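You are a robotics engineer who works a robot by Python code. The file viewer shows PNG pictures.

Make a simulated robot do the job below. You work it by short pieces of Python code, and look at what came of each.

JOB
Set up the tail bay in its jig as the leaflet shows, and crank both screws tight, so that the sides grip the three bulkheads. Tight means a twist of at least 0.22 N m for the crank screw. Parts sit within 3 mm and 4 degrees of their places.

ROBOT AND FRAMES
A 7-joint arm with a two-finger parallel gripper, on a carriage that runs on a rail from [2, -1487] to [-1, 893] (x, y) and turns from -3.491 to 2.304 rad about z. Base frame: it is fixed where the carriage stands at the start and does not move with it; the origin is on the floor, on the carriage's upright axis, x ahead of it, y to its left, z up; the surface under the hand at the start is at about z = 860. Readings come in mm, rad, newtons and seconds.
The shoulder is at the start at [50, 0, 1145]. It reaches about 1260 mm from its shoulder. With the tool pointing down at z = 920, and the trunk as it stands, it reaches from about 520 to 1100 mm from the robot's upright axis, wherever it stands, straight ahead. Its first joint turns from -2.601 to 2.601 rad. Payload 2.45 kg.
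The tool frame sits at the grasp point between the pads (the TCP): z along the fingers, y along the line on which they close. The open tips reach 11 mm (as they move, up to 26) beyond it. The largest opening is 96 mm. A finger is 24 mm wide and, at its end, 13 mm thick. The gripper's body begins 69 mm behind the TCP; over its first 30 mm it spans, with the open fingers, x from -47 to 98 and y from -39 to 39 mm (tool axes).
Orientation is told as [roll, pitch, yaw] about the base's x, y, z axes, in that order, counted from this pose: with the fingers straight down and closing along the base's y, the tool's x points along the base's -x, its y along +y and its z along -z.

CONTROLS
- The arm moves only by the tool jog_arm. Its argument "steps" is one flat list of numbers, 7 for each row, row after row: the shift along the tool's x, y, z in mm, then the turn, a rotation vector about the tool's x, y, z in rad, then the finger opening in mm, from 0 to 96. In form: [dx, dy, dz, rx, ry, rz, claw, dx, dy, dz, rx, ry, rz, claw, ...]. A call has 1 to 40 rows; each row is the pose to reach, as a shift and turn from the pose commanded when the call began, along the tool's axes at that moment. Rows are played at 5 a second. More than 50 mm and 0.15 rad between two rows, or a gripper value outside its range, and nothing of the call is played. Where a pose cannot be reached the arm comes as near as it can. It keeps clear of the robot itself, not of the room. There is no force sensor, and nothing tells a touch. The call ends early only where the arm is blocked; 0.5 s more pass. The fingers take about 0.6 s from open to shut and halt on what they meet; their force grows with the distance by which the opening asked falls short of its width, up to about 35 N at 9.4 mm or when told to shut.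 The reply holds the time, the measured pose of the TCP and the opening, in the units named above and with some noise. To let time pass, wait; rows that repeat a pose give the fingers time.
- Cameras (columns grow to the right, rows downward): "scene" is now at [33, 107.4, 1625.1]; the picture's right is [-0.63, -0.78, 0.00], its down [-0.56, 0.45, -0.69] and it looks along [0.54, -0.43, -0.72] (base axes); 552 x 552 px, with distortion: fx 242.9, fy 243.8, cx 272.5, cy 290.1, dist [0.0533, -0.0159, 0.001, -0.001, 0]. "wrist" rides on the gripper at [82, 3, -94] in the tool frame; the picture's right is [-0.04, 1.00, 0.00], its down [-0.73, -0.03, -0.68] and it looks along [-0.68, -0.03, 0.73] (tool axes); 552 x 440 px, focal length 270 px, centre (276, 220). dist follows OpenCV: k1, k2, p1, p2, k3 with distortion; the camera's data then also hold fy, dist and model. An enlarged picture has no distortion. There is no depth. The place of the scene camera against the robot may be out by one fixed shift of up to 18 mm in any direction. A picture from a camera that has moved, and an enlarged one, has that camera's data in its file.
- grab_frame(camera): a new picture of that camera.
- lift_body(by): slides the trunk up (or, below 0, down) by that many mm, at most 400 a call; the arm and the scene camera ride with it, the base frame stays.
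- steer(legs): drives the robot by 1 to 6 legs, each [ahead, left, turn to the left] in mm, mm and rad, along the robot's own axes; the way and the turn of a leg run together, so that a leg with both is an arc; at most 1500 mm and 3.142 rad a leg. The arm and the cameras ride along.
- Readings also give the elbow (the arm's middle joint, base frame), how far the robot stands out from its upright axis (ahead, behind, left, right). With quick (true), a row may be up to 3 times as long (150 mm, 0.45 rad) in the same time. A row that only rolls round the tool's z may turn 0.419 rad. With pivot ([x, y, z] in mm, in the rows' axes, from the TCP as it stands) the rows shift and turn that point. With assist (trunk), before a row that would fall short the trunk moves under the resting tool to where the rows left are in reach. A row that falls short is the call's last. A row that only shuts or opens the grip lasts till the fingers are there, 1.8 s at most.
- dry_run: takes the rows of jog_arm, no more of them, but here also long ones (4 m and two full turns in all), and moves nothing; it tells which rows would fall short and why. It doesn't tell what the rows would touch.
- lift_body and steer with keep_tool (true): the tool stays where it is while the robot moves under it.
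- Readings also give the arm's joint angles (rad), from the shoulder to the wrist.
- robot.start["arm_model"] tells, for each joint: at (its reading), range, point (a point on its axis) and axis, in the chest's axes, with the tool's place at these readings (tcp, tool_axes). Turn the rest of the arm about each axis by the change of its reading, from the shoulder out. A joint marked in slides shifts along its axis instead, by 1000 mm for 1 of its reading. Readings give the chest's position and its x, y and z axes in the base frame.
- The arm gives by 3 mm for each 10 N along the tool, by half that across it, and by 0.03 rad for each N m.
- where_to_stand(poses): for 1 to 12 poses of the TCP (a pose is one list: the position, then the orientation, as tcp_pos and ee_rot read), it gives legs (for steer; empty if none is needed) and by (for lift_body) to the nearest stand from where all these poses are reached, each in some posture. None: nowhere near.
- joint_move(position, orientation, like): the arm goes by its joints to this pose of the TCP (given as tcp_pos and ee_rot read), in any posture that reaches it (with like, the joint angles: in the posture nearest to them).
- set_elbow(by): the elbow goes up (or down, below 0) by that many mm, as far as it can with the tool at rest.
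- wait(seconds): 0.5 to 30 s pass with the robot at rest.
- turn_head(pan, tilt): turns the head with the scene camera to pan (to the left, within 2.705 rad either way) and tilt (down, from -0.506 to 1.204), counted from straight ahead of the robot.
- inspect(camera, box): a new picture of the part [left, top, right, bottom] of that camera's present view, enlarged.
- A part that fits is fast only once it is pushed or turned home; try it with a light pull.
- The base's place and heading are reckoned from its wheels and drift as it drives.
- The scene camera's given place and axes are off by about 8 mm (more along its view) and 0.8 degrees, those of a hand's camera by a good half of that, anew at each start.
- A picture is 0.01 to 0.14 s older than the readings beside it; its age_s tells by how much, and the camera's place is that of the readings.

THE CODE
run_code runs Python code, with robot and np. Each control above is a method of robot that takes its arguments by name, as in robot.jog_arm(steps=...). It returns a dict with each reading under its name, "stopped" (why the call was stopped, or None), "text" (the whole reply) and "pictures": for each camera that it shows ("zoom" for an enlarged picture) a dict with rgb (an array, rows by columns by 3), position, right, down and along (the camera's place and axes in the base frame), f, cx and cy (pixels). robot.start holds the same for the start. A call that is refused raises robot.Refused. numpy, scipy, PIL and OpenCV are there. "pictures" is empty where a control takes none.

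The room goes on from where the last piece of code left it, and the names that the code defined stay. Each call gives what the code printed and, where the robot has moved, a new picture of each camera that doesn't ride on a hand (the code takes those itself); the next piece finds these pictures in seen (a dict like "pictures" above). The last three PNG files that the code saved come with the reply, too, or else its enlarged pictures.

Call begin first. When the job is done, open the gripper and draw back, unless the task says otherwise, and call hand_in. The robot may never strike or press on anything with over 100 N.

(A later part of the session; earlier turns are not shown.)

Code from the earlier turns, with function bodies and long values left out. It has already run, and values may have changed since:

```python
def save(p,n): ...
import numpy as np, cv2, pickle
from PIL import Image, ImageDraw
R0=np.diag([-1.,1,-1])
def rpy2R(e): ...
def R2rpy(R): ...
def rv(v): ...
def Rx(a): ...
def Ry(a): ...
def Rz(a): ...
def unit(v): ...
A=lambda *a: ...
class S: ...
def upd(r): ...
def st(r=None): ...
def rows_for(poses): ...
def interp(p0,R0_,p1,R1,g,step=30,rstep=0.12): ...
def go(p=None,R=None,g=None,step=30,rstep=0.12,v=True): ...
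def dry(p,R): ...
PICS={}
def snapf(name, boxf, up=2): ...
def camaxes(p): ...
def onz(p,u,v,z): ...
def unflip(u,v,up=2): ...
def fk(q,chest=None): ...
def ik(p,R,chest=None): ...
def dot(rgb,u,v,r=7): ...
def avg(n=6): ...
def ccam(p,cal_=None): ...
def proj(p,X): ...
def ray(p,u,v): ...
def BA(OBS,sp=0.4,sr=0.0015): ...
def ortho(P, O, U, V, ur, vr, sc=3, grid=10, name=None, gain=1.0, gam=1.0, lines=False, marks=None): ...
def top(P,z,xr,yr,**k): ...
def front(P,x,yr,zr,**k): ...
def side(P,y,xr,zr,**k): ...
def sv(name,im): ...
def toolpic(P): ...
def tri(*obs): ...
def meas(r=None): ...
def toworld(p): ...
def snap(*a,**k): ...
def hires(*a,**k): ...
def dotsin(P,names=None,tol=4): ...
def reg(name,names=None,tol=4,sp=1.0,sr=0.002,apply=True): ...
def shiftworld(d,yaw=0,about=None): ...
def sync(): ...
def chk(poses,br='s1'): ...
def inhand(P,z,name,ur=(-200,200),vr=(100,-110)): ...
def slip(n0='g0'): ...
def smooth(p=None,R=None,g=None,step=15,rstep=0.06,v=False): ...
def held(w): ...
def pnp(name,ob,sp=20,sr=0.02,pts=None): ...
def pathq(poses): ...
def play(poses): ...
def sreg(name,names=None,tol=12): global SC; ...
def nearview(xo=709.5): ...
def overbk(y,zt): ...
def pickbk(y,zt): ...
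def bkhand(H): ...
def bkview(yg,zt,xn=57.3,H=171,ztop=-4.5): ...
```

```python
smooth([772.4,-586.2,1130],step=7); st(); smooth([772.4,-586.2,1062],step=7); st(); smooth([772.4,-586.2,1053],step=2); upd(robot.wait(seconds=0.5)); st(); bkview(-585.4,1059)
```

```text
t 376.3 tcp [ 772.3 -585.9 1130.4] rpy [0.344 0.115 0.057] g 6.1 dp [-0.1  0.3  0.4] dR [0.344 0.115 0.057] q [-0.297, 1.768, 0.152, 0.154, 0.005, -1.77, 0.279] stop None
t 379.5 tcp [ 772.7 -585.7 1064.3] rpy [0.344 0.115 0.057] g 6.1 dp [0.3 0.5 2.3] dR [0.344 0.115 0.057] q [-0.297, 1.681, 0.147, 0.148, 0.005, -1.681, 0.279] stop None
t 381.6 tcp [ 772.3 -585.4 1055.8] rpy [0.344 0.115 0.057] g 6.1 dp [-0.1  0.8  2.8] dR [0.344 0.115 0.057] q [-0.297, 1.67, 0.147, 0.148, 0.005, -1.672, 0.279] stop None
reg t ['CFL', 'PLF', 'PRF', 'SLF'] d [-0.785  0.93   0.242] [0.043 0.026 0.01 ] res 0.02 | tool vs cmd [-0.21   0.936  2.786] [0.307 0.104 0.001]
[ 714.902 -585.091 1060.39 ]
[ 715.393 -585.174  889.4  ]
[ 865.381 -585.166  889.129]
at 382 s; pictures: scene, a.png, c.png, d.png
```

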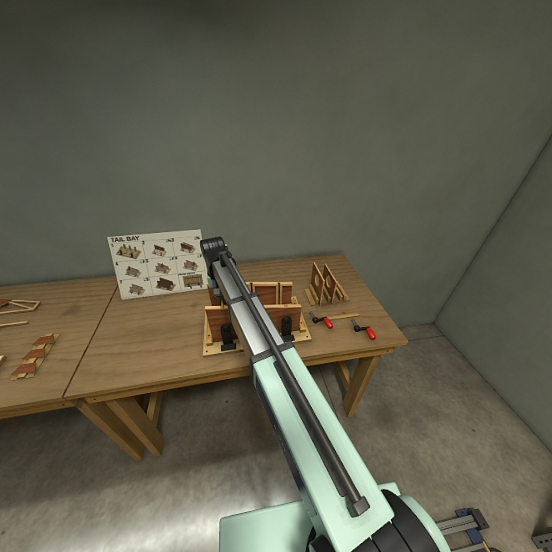

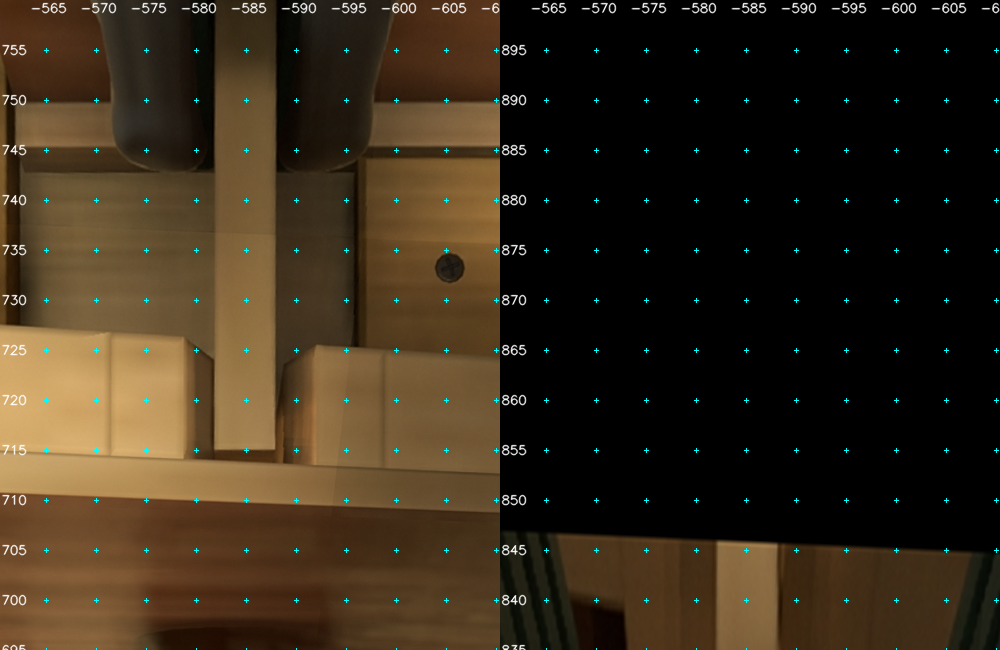

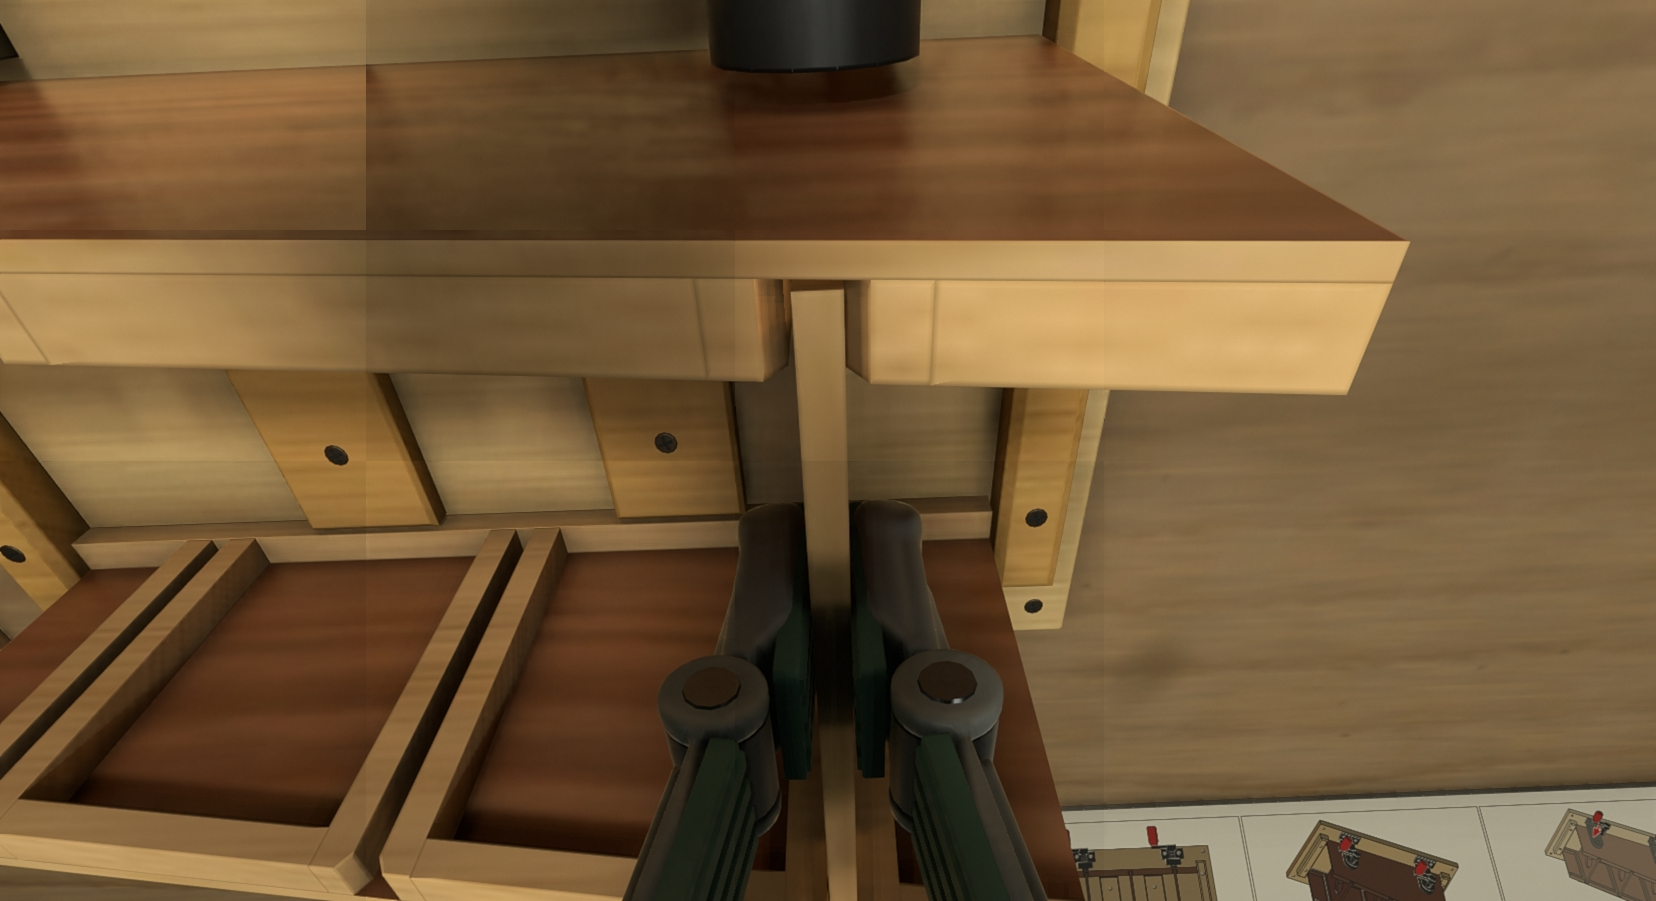

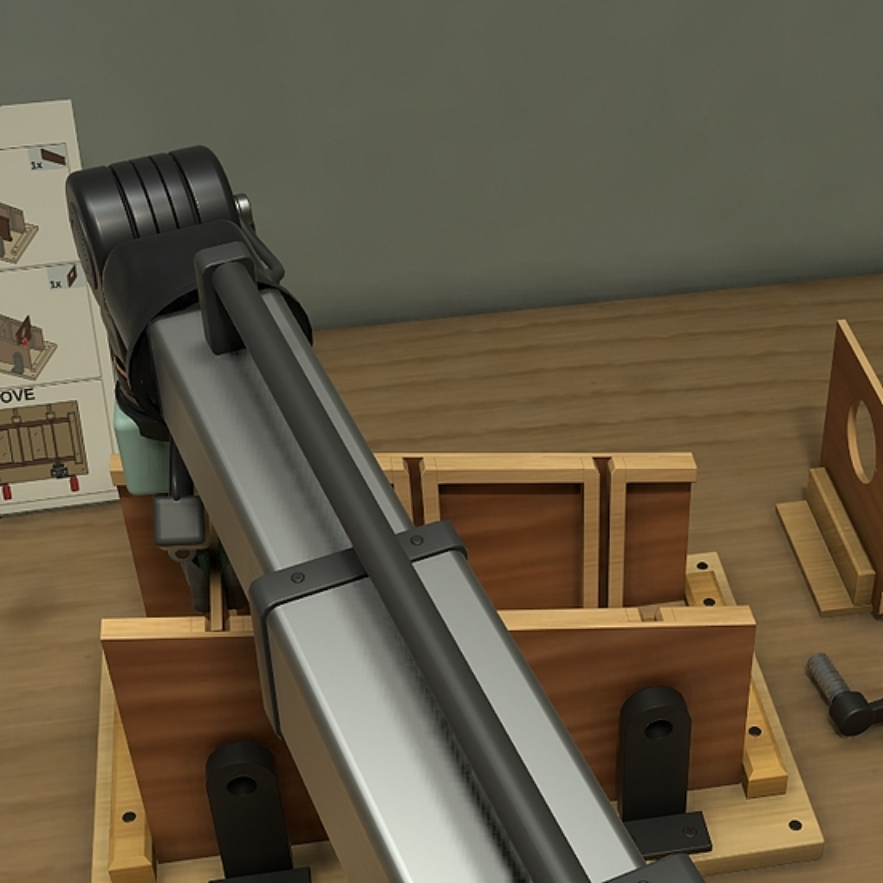

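```python
def relbk():
    smooth(S.p+A(0,0,1),step=2); go(g=10,v=False); go(g=24,v=False); upd(robot.wait(seconds=0.5)); smooth([S.p[0],S.p[1],1125],step=15)
relbk(); smooth([903.3,-1026,1125],step=35); overbk(-1025.3,1020.5)
```

```text
t 392.3 tcp [  903.8 -1025.6  1066.3] rpy [0.344 0.229 0.057] g 29.9 dp [ 0.5 -0.3  0.8] dR [0.344 0.229 0.057] q [0.25, 1.667, 0.215, 0.215, 0.003, -1.67, -0.267] stop None
at 392 s; pictures: scene, a.png
```

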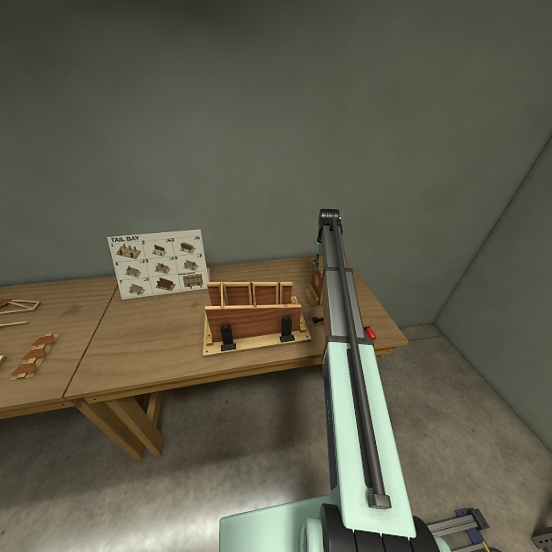

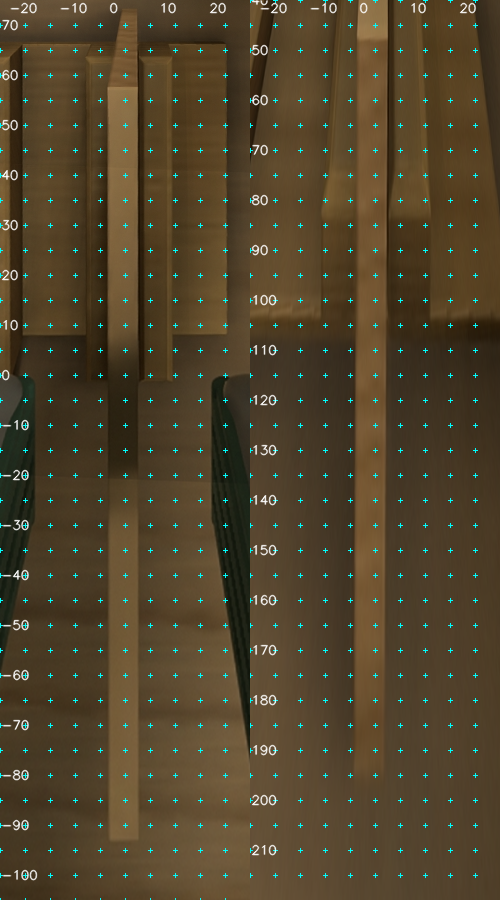

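```python
pickbk(-1026.0,1020.5); bkhand(154.4); import shutil; shutil.copy('a.png','e.png')
smooth([890,-1022,1225],step=20); held(6); smooth([772.6,-706.4,1225],step=28); held(6)
smooth([772.6,-706.4,1198],step=6); upd(robot.wait(seconds=0.5)); st(); bkview(-706,1042.5,H=154.4)
sv('a',np.array(Image.open('a.png'))); sv('e',np.array(Image.open('e.png'))); sv('c',PICS['t']['rgb'])
```

```text
t 396.4 tcp [  902.9 -1025.4  1016.8] rpy [0.344 0.229 0.057] g 5.9 dp [-0.4  0.6 -0.7] dR [0.344 0.229 0.057] q [0.25, 1.613, 0.213, 0.213, 0.003, -1.616, -0.267] stop None
t 399.2 tcp [  905.3 -1023.9  1065.2] rpy [0.344 0.229 0.057] g 5.9 dp [ 2.   2.1 -0.3] dR [0.344 0.229 0.057] q [0.248, 1.667, 0.215, 0.215, 0.003, -1.67, -0.265] stop None
t 408.6 tcp [ 772.2 -706.4 1199. ] rpy [0.344 0.229 0.057] g 5.9 dp [-0.4  0.   1. ] dR [0.344 0.229 0.057] q [-0.136, 1.862, 0.15, 0.15, 0.005, -1.864, 0.12] stop None
reg t ['PLF', 'PLN', 'PRF', 'PRN', 'SRF'] d [ 0.083  0.213 -0.319] [ 0.002 -0.007 -0.002] res 0.02 | tool vs cmd [-0.841  0.11   1.113] [ 0.302  0.106 -0.001]
[ 714.467 -706.115 1203.719]
[ 714.98  -706.297 1049.313]
[ 864.981 -706.294 1049.037]
at 409 s; pictures: scene, a.png, e.png, c.png
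```

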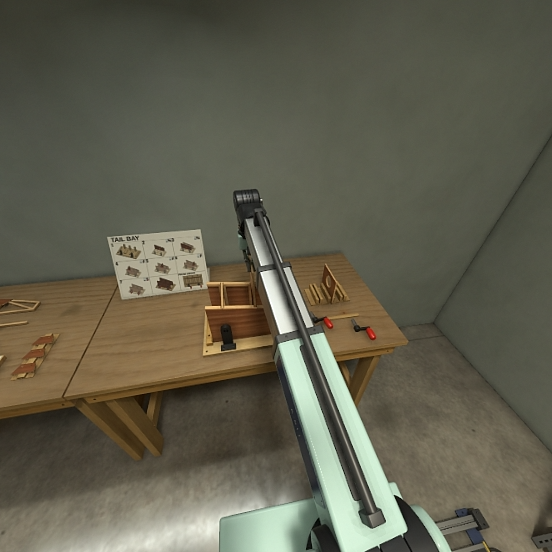

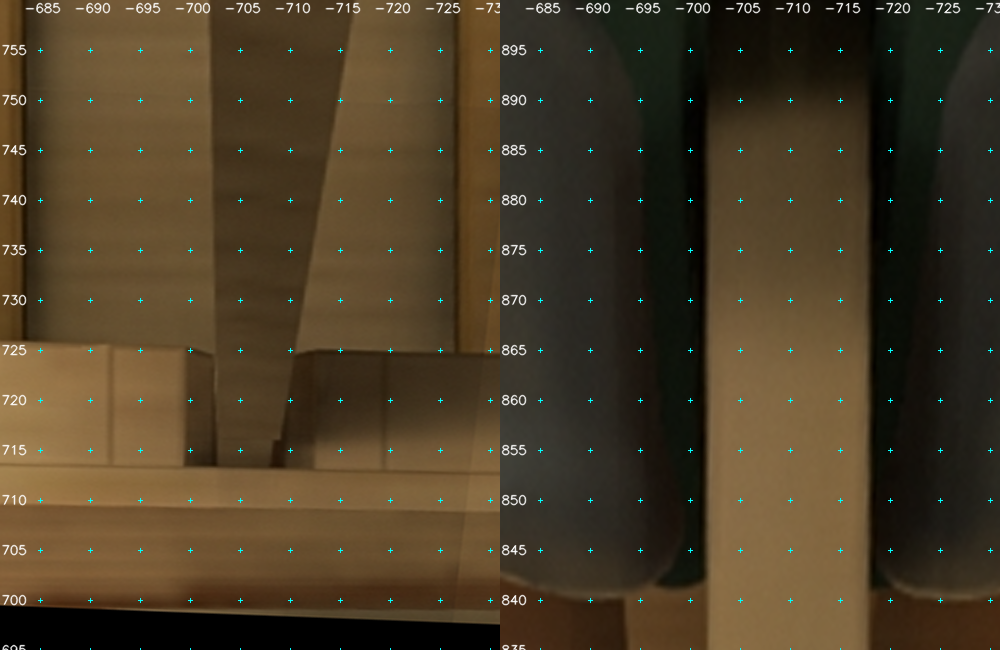

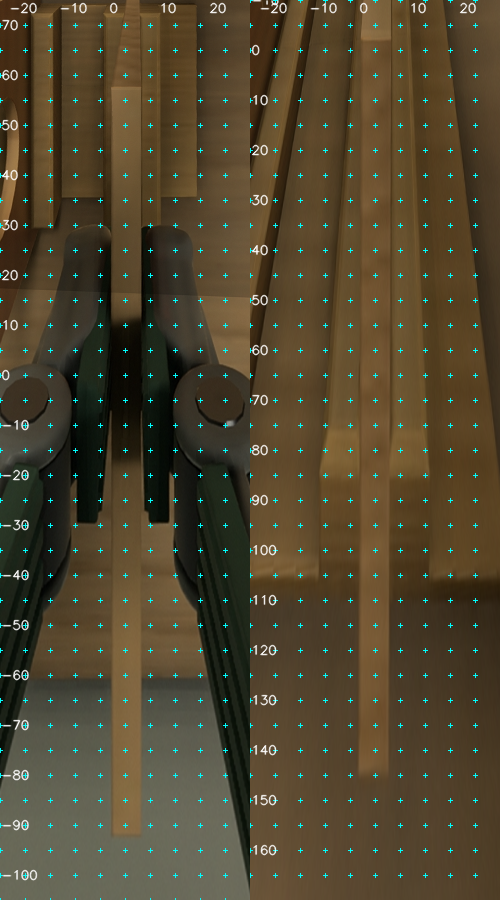

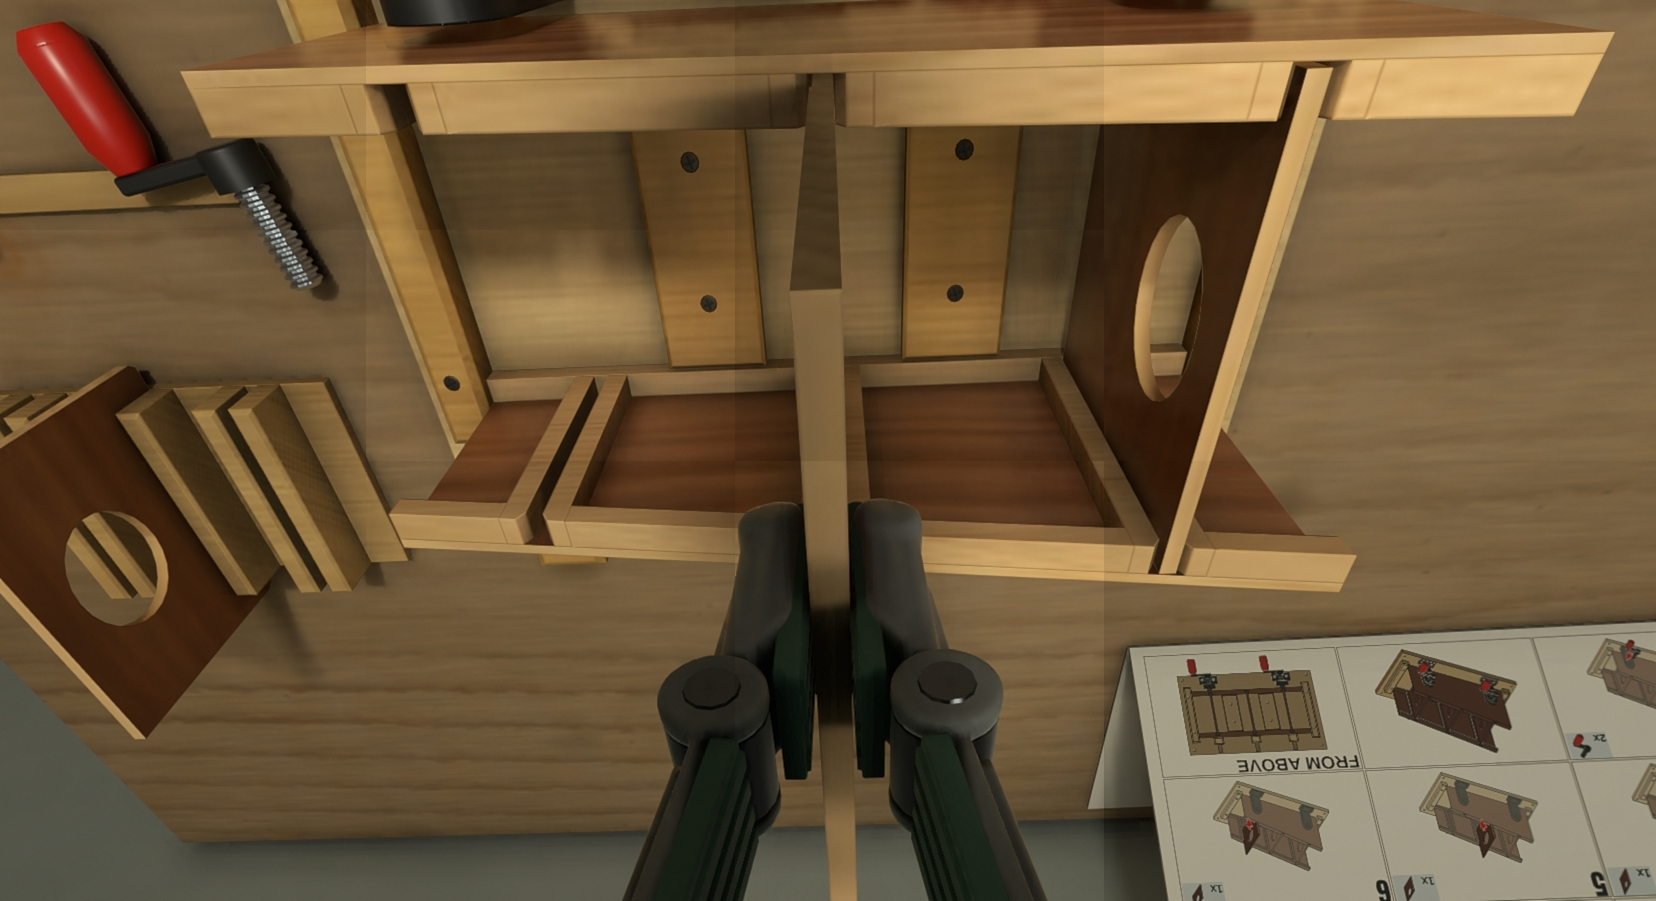

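```python
def slide(x,y,zs):
    for z,stp in zs:
        smooth([x,y,z],step=stp); st()
        if meas()[0][2]-z>3.6: raise RuntimeError('jam?')
slide(772.8,-706.6,[(1175,3),(1110,7),(1046,7),(1037.2,2)]); upd(robot.wait(seconds=0.5)); bkview(-706,1042.5,H=154.4,ztop=-3.7)
```

```text
t 411.2 tcp [ 773.  -706.2 1176.2] rpy [0.344 0.229 0.057] g 5.9 dp [0.2 0.4 1.2] dR [0.344 0.229 0.057] q [-0.136, 1.833, 0.147, 0.147, 0.005, -1.836, 0.119] stop None
t 414.3 tcp [ 773.  -707.5 1110.3] rpy [0.344 0.229 0.057] g 5.9 dp [ 0.2 -0.9  0.3] dR [0.344 0.229 0.057] q [-0.134, 1.747, 0.14, 0.14, 0.007, -1.749, 0.119] stop None
t 417.5 tcp [ 773.1 -706.2 1047.8] rpy [0.344 0.229 0.057] g 5.9 dp [0.3 0.4 1.8] dR [0.344 0.229 0.057] q [-0.136, 1.662, 0.134, 0.136, 0.005, -1.665, 0.119] stop None
t 418.9 tcp [ 773.8 -705.6 1040.8] rpy [0.344 0.115 0.057] g 5.9 dp [1.  1.  3.6] dR [0.344 0.115 0.057] q [-0.136, 1.651, 0.134, 0.136, 0.005, -1.653, 0.119] stop None
reg t ['PLF', 'PRF', 'SLF', 'SRF'] d [ 0.365 -0.368 -1.166] [0.021 0.02  0.086] res 0.04 | tool vs cmd [0.08  0.654 2.312] [ 0.275  0.081 -0.02 ]
[ 715.586 -705.741 1043.294]
[ 716.167 -705.993  888.905]
[ 866.163 -706.052  888.692]
at 419 s; pictures: scene, a.png, c.png, d.png
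```

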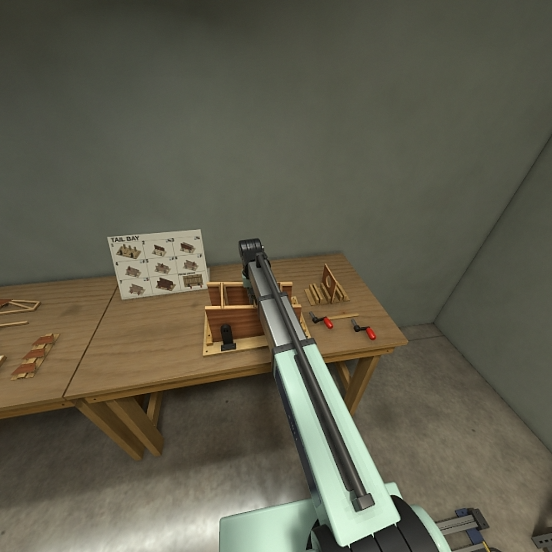

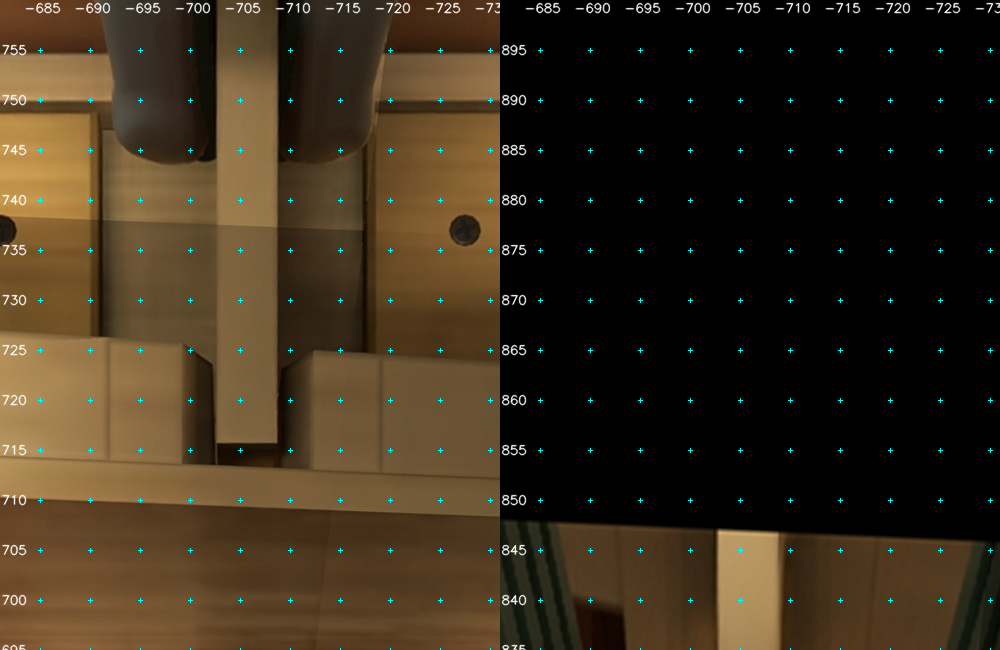

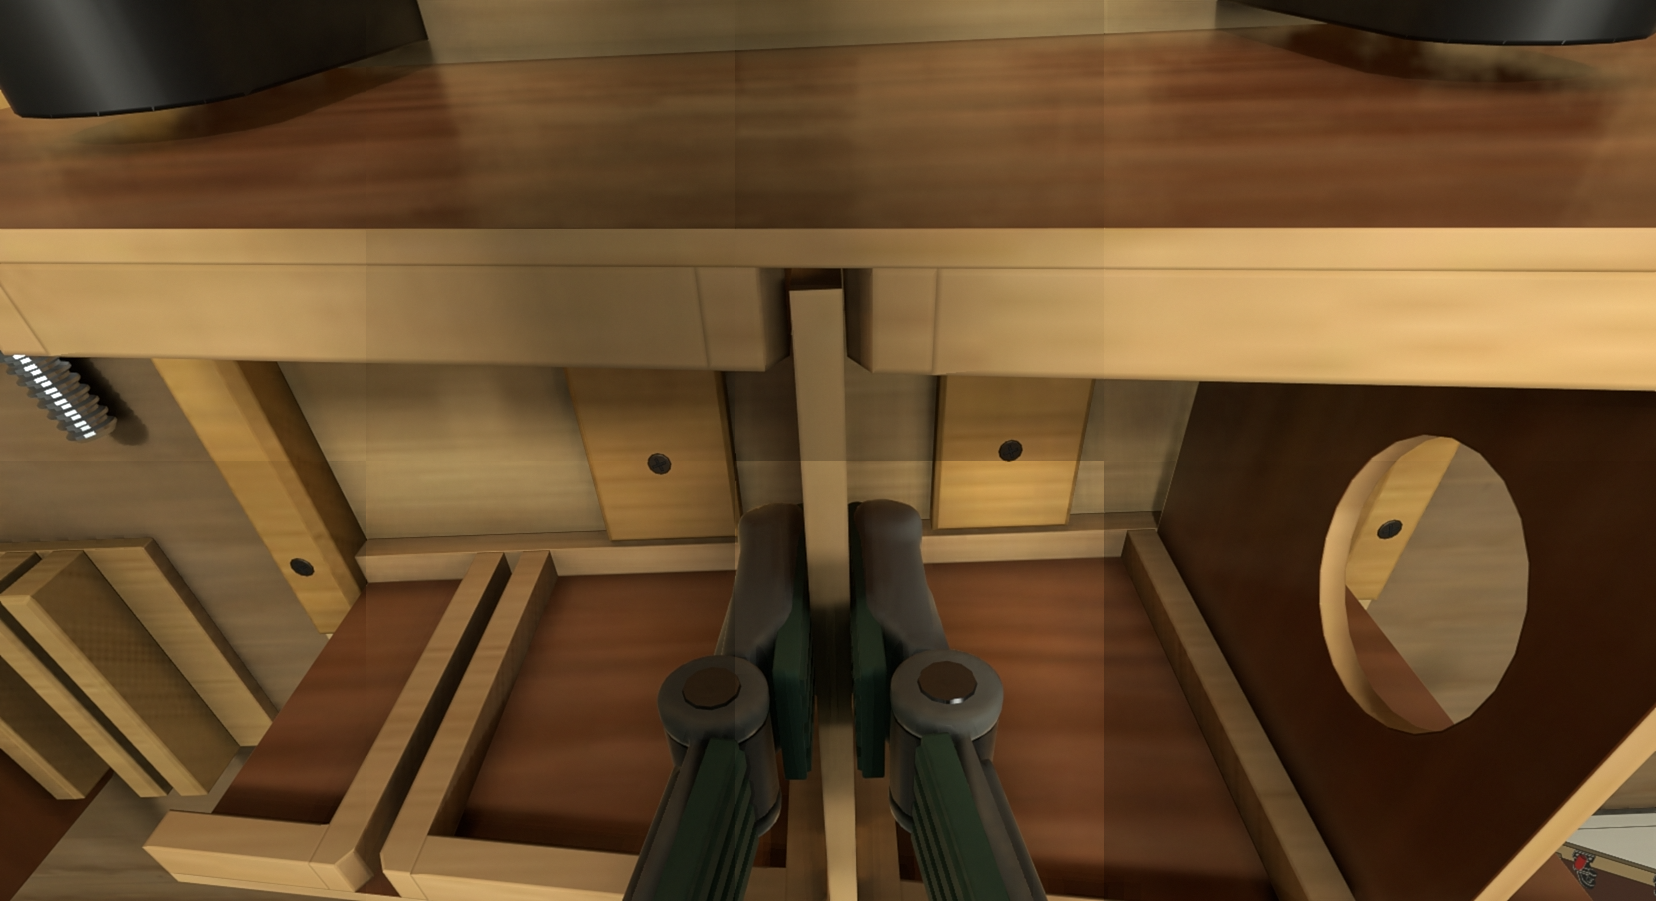

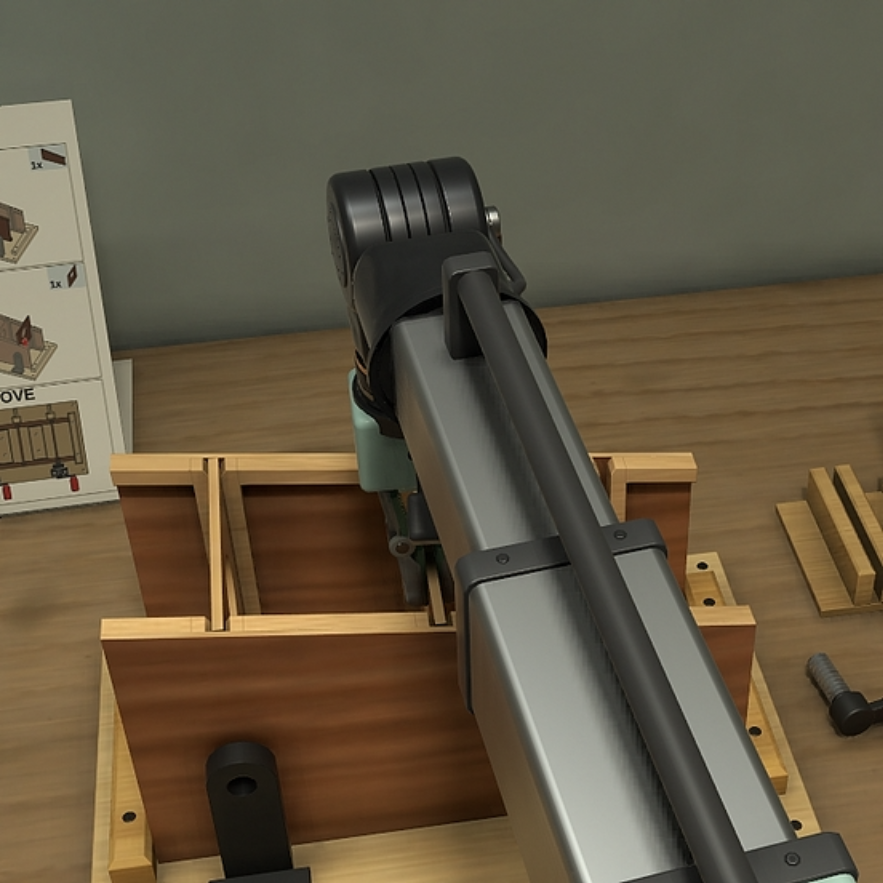

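```python
relbk(); smooth([903.3,-1085,1125],step=35); overbk(-1085.6,1003.8)
```

```text
t 429.9 tcp [  904.2 -1085.4  1049.1] rpy [0.344 0.229 0.057] g 30.1 dp [0.9 0.2 0.3] dR [0.344 0.229 0.057] q [0.314, 1.646, 0.222, 0.222, 0.003, -1.651, -0.332] stop None
at 430 s; pictures: scene, a.png
```

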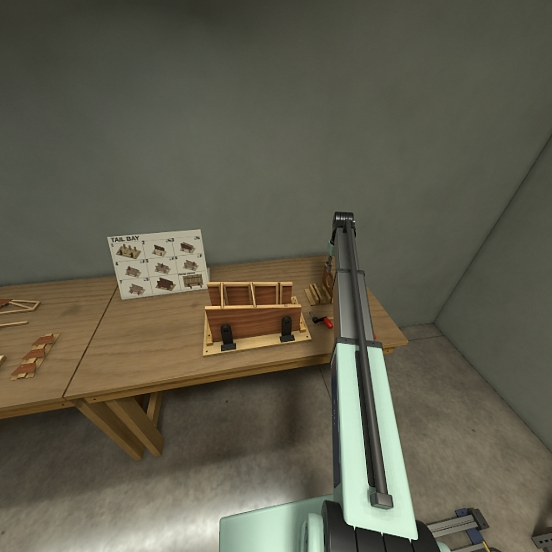

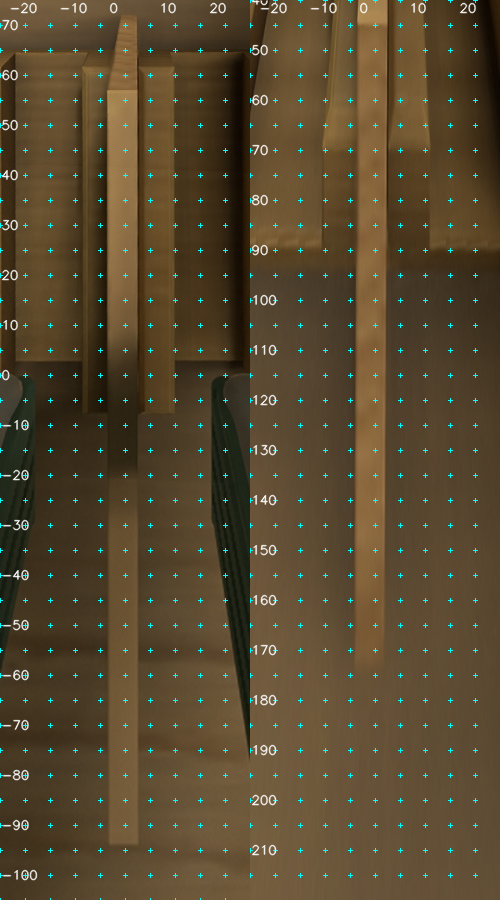

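```python
pickbk(-1086.3,1003.8); bkhand(137.8); shutil.copy('a.png','e.png')
smooth([890,-1082,1190],step=20); held(6); smooth([772.6,-827,1190],step=25); held(6)
smooth([772.6,-827,1165],step=6); upd(robot.wait(seconds=0.5)); st(); bkview(-826.5,1026,H=137.8,ztop=-4)
sv('a',np.array(Image.open('a.png'))); sv('e',np.array(Image.open('e.png'))); sv('c',PICS['t']['rgb'])
```

```text
t 434.0 tcp [  903.1 -1085.6  1000.6] rpy [0.344 0.229 0.057] g 6.2 dp [-0.2  0.7 -0.2] dR [0.344 0.229 0.057] q [0.312, 1.592, 0.222, 0.222, 0.003, -1.597, -0.332] stop None
t 436.6 tcp [  904.5 -1085.2  1049.4] rpy [0.344 0.229 0.057] g 6.2 dp [1.2 1.1 0.6] dR [0.344 0.229 0.057] q [0.314, 1.646, 0.222, 0.222, 0.003, -1.651, -0.332] stop None
t 445.3 tcp [ 774.  -827.8 1166.2] rpy [0.344 0.229 0.057] g 6.2 dp [ 1.4 -0.8  1.2] dR [0.344 0.229 0.057] q [0.03, 1.82, 0.143, 0.143, 0.005, -1.824, -0.047] stop None
reg t ['CFR', 'PRF', 'PRN', 'SRF'] d [-0.011 -0.48   0.671] [-0.003 -0.015 -0.026] res 0.04 | tool vs cmd [ 0.413 -0.501  0.971] [ 0.249  0.196 -0.024]
[ 715.731 -827.298 1170.168]
[ 716.06  -827.698 1032.351]
[ 866.05  -827.752 1031.839]
at 445 s; pictures: scene, a.png, e.png, c.png
```

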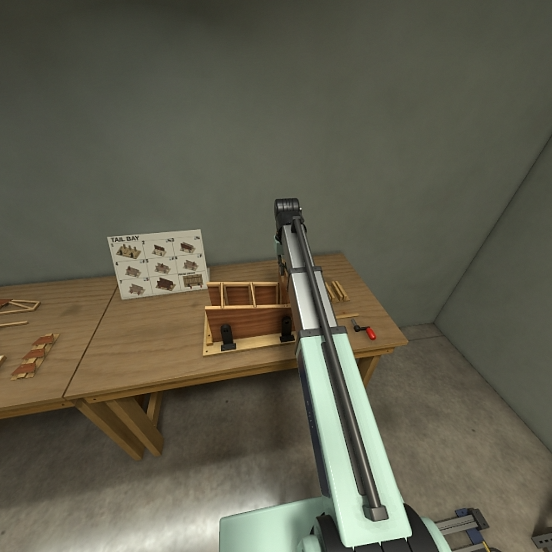

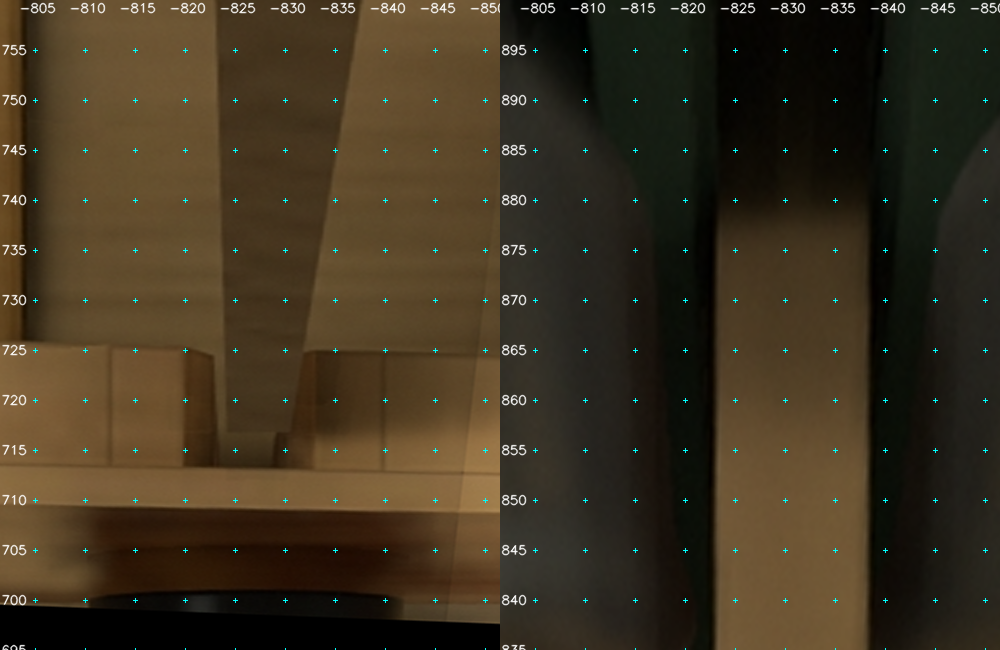

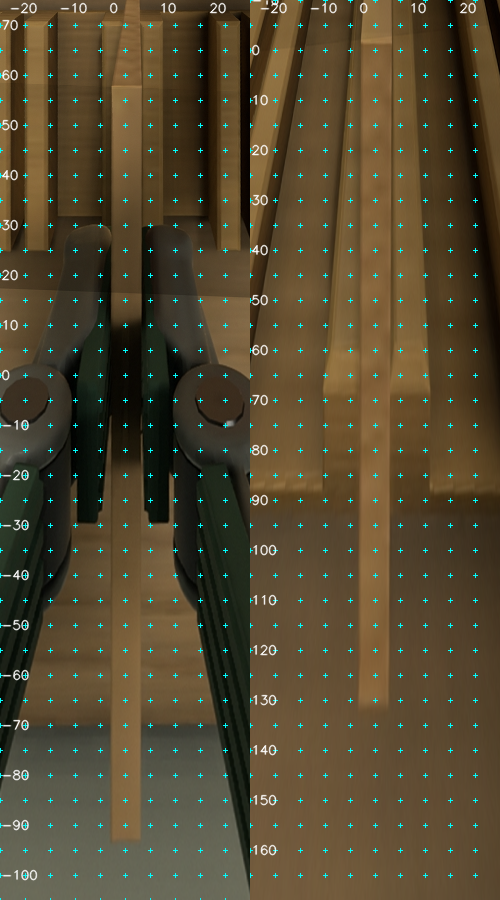

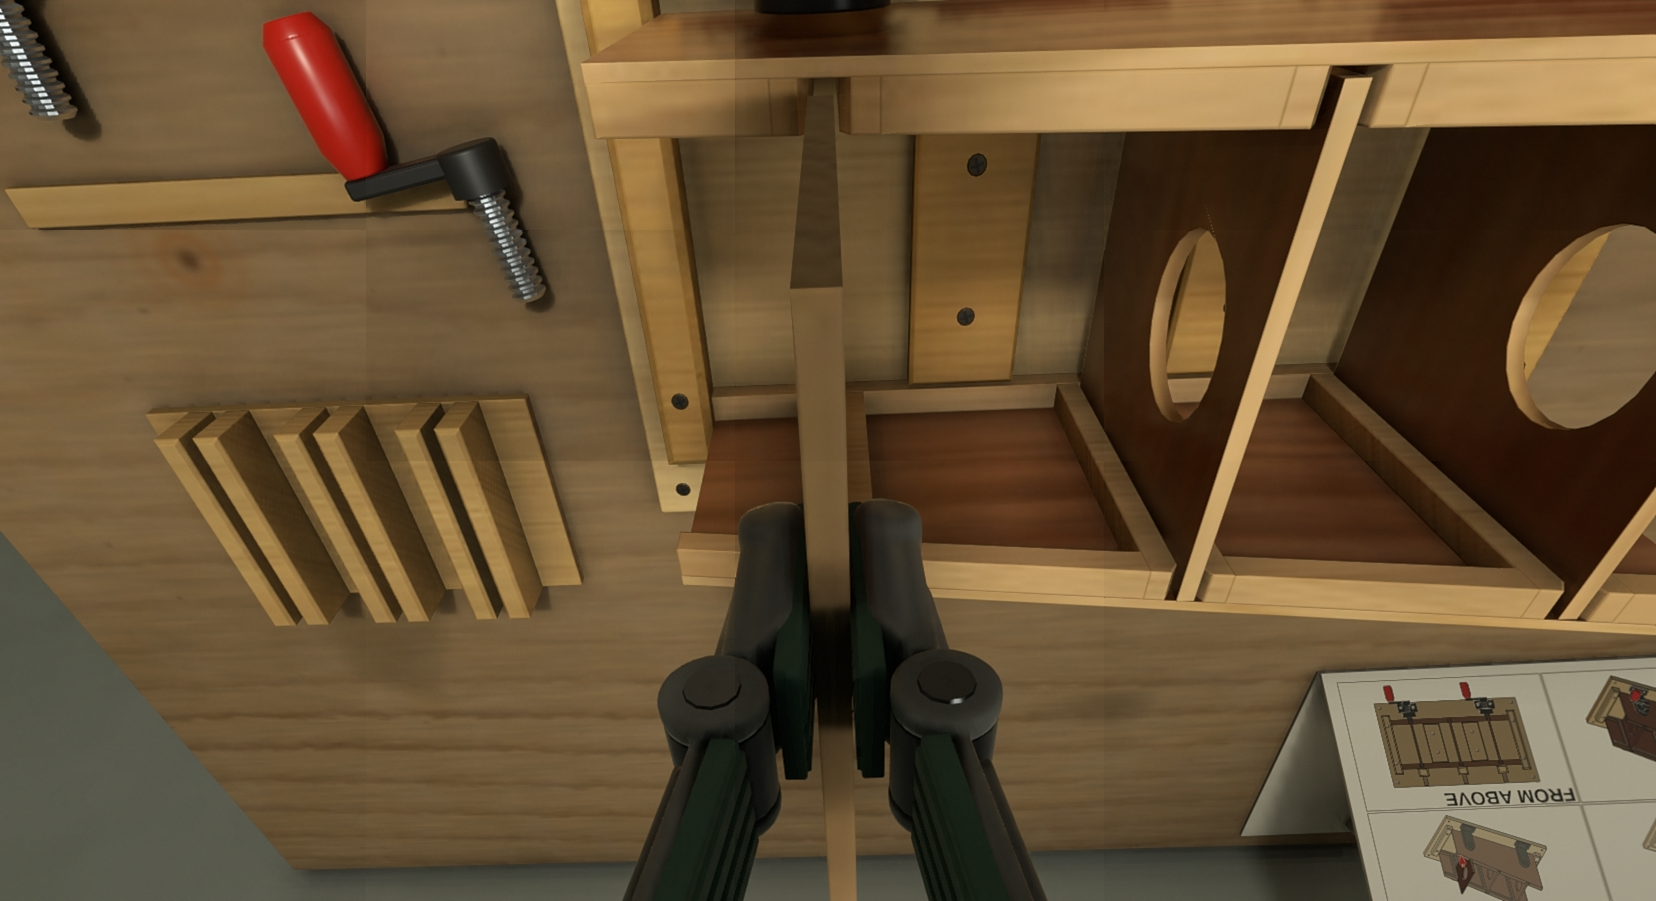

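```python
smooth([772.2,-826.1,1164],step=2)
slide(772.2,-826.3,[(1142,3),(1085,7),(1029,7),(1020.5,2)]); upd(robot.wait(seconds=0.5)); bkview(-826.5,1026,H=137.8,ztop=-4)
```

```text
t 448.4 tcp [ 772.6 -826.1 1143.3] rpy [0.344 0.229 0.057] g 6.2 dp [0.4 0.2 1.3] dR [0.344 0.229 0.057] q [0.03, 1.792, 0.14, 0.14, 0.005, -1.794, -0.047] stop None
t 451.4 tcp [ 772.5 -825.  1085.9] rpy [0.344 0.229 0.057] g 6.2 dp [0.3 1.3 0.9] dR [0.344 0.229 0.057] q [0.028, 1.716, 0.134, 0.134, 0.005, -1.717, -0.045] stop None
t 454.2 tcp [ 773.1 -825.8 1030. ] rpy [0.344 0.229 0.057] g 6.2 dp [0.9 0.5 1. ] dR [0.344 0.229 0.057] q [0.03, 1.639, 0.133, 0.133, 0.005, -1.642, -0.047] stop None
t 455.8 tcp [ 772.4 -826.5 1023.3] rpy [0.229 0.229 0.057] g 6.2 dp [ 0.2 -0.2  2.8] dR [0.229 0.229 0.057] q [0.028, 1.628, 0.133, 0.133, 0.003, -1.63, -0.045] stop None
reg t ['CFR', 'PRF', 'SRF'] d [-0.659 -1.303 -0.666] [-0.018  0.128 -0.067] res 0.02 | tool vs cmd [-0.016 -0.062  1.661] [0.205 0.183 0.005]
[ 714.901 -826.18  1026.343]
[ 715.259 -826.687  888.534]
[ 865.246 -826.676  888.058]
at 456 s; pictures: scene, a.png, c.png, d.png
```

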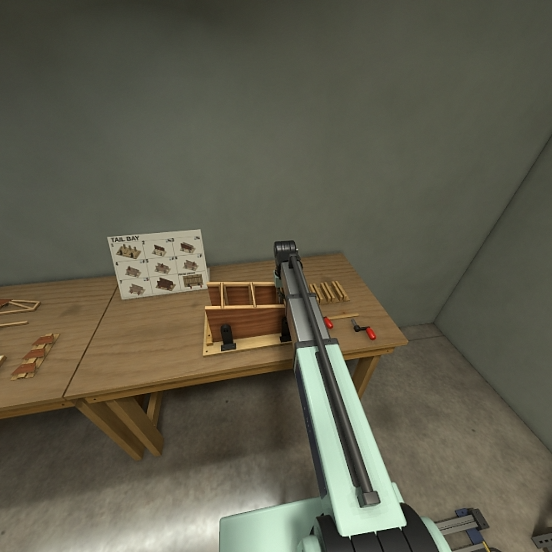

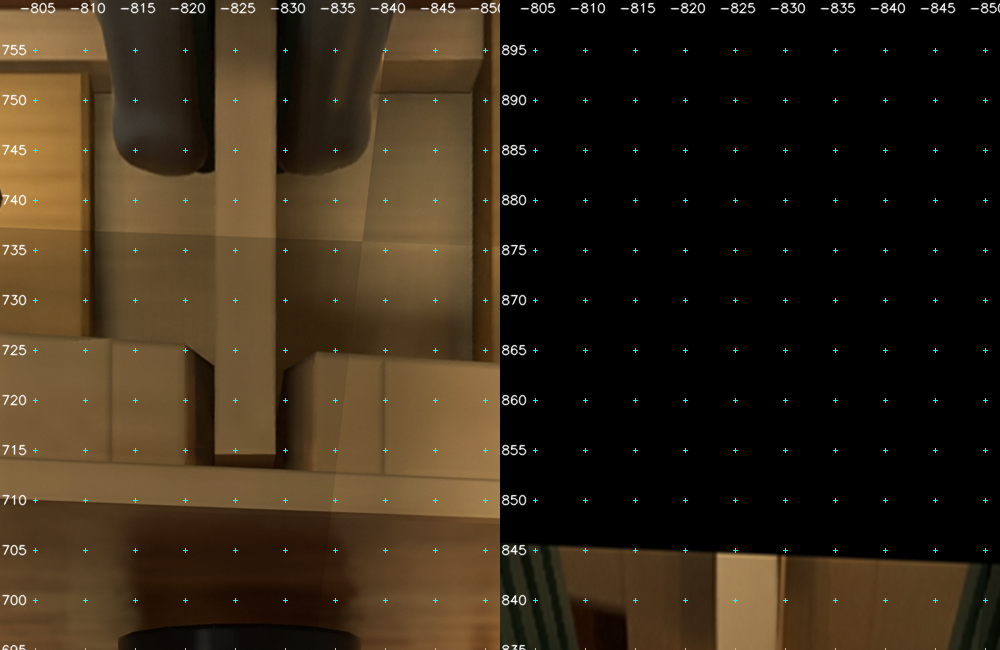

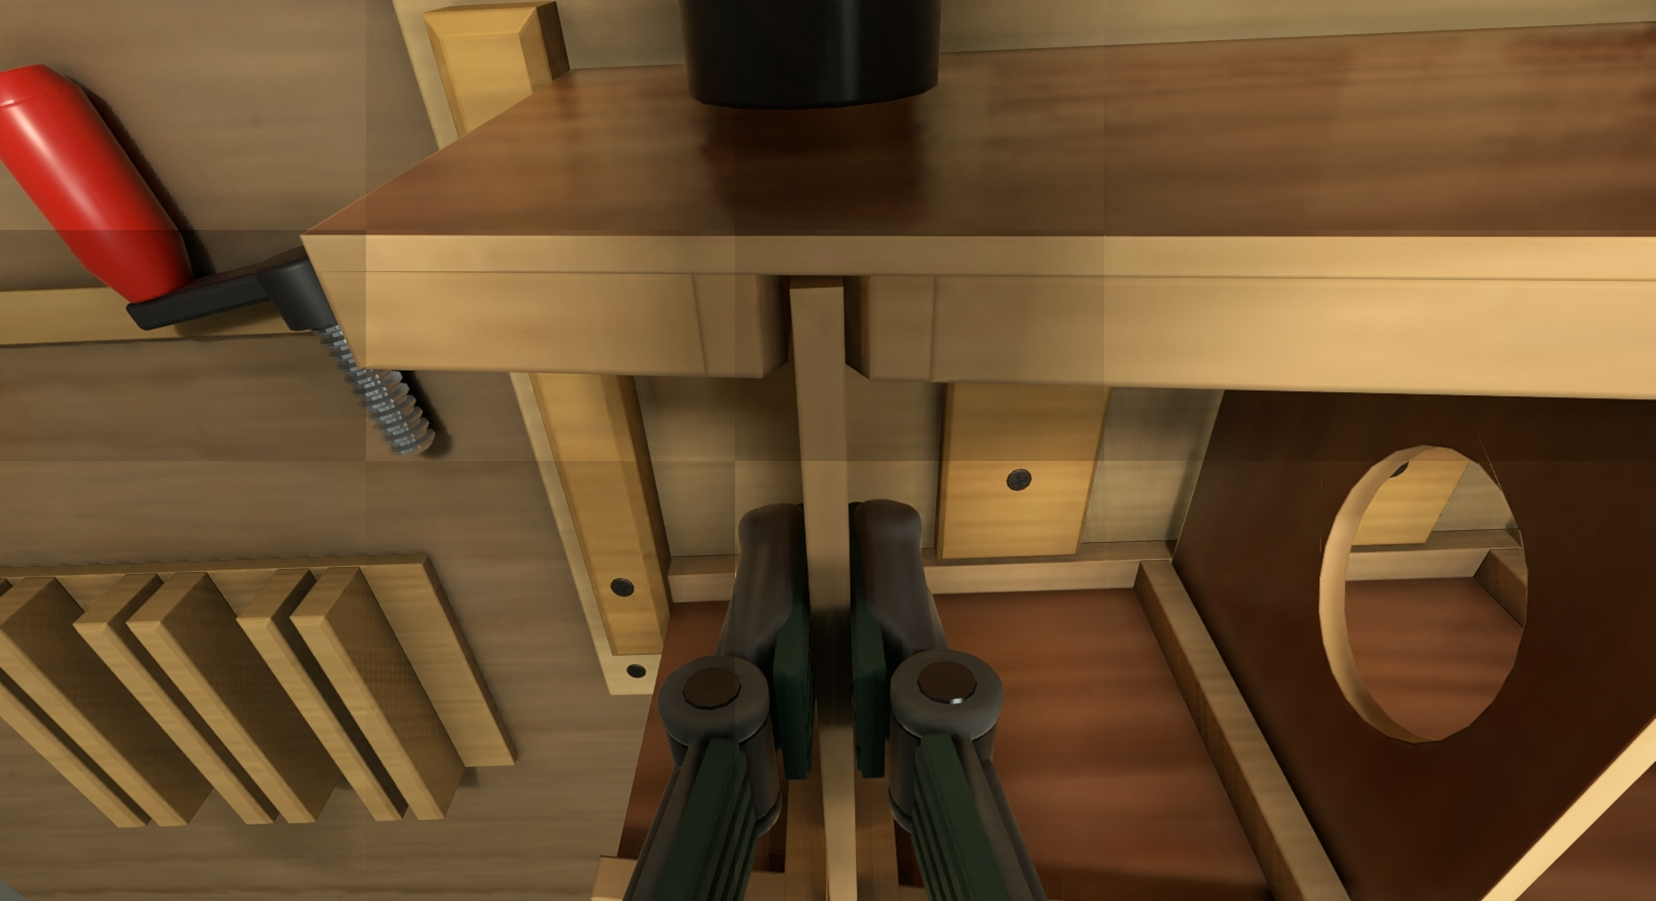

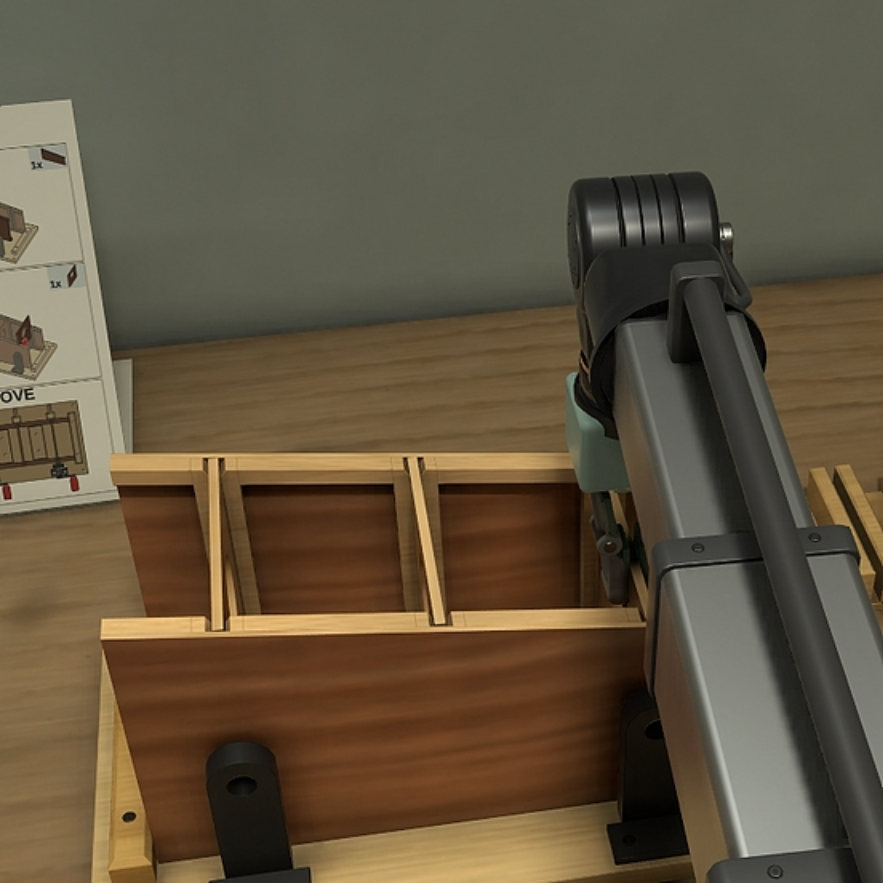

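```python
relbk(); smooth([760,-1010,1100],g=96,step=30); smooth([740,-1010,1000],Ry(15)@R0,step=25); upd(robot.wait(seconds=0.5))
P=hires('ka',k=4,box=(130,0,430,260)); sv('a',P['rgb'][::-1,::-1])
smooth([690,-1160,990],Ry(15)@R0,step=25); upd(robot.wait(seconds=0.5))
P=hires('kb',k=4,box=(130,0,430,260)); sv('c',P['rgb'][::-1,::-1])
P=snap('b','scene',[100,255,160,305],up=2)
```

```text
at 469 s; pictures: scene, a.png, c.png, b.png
```

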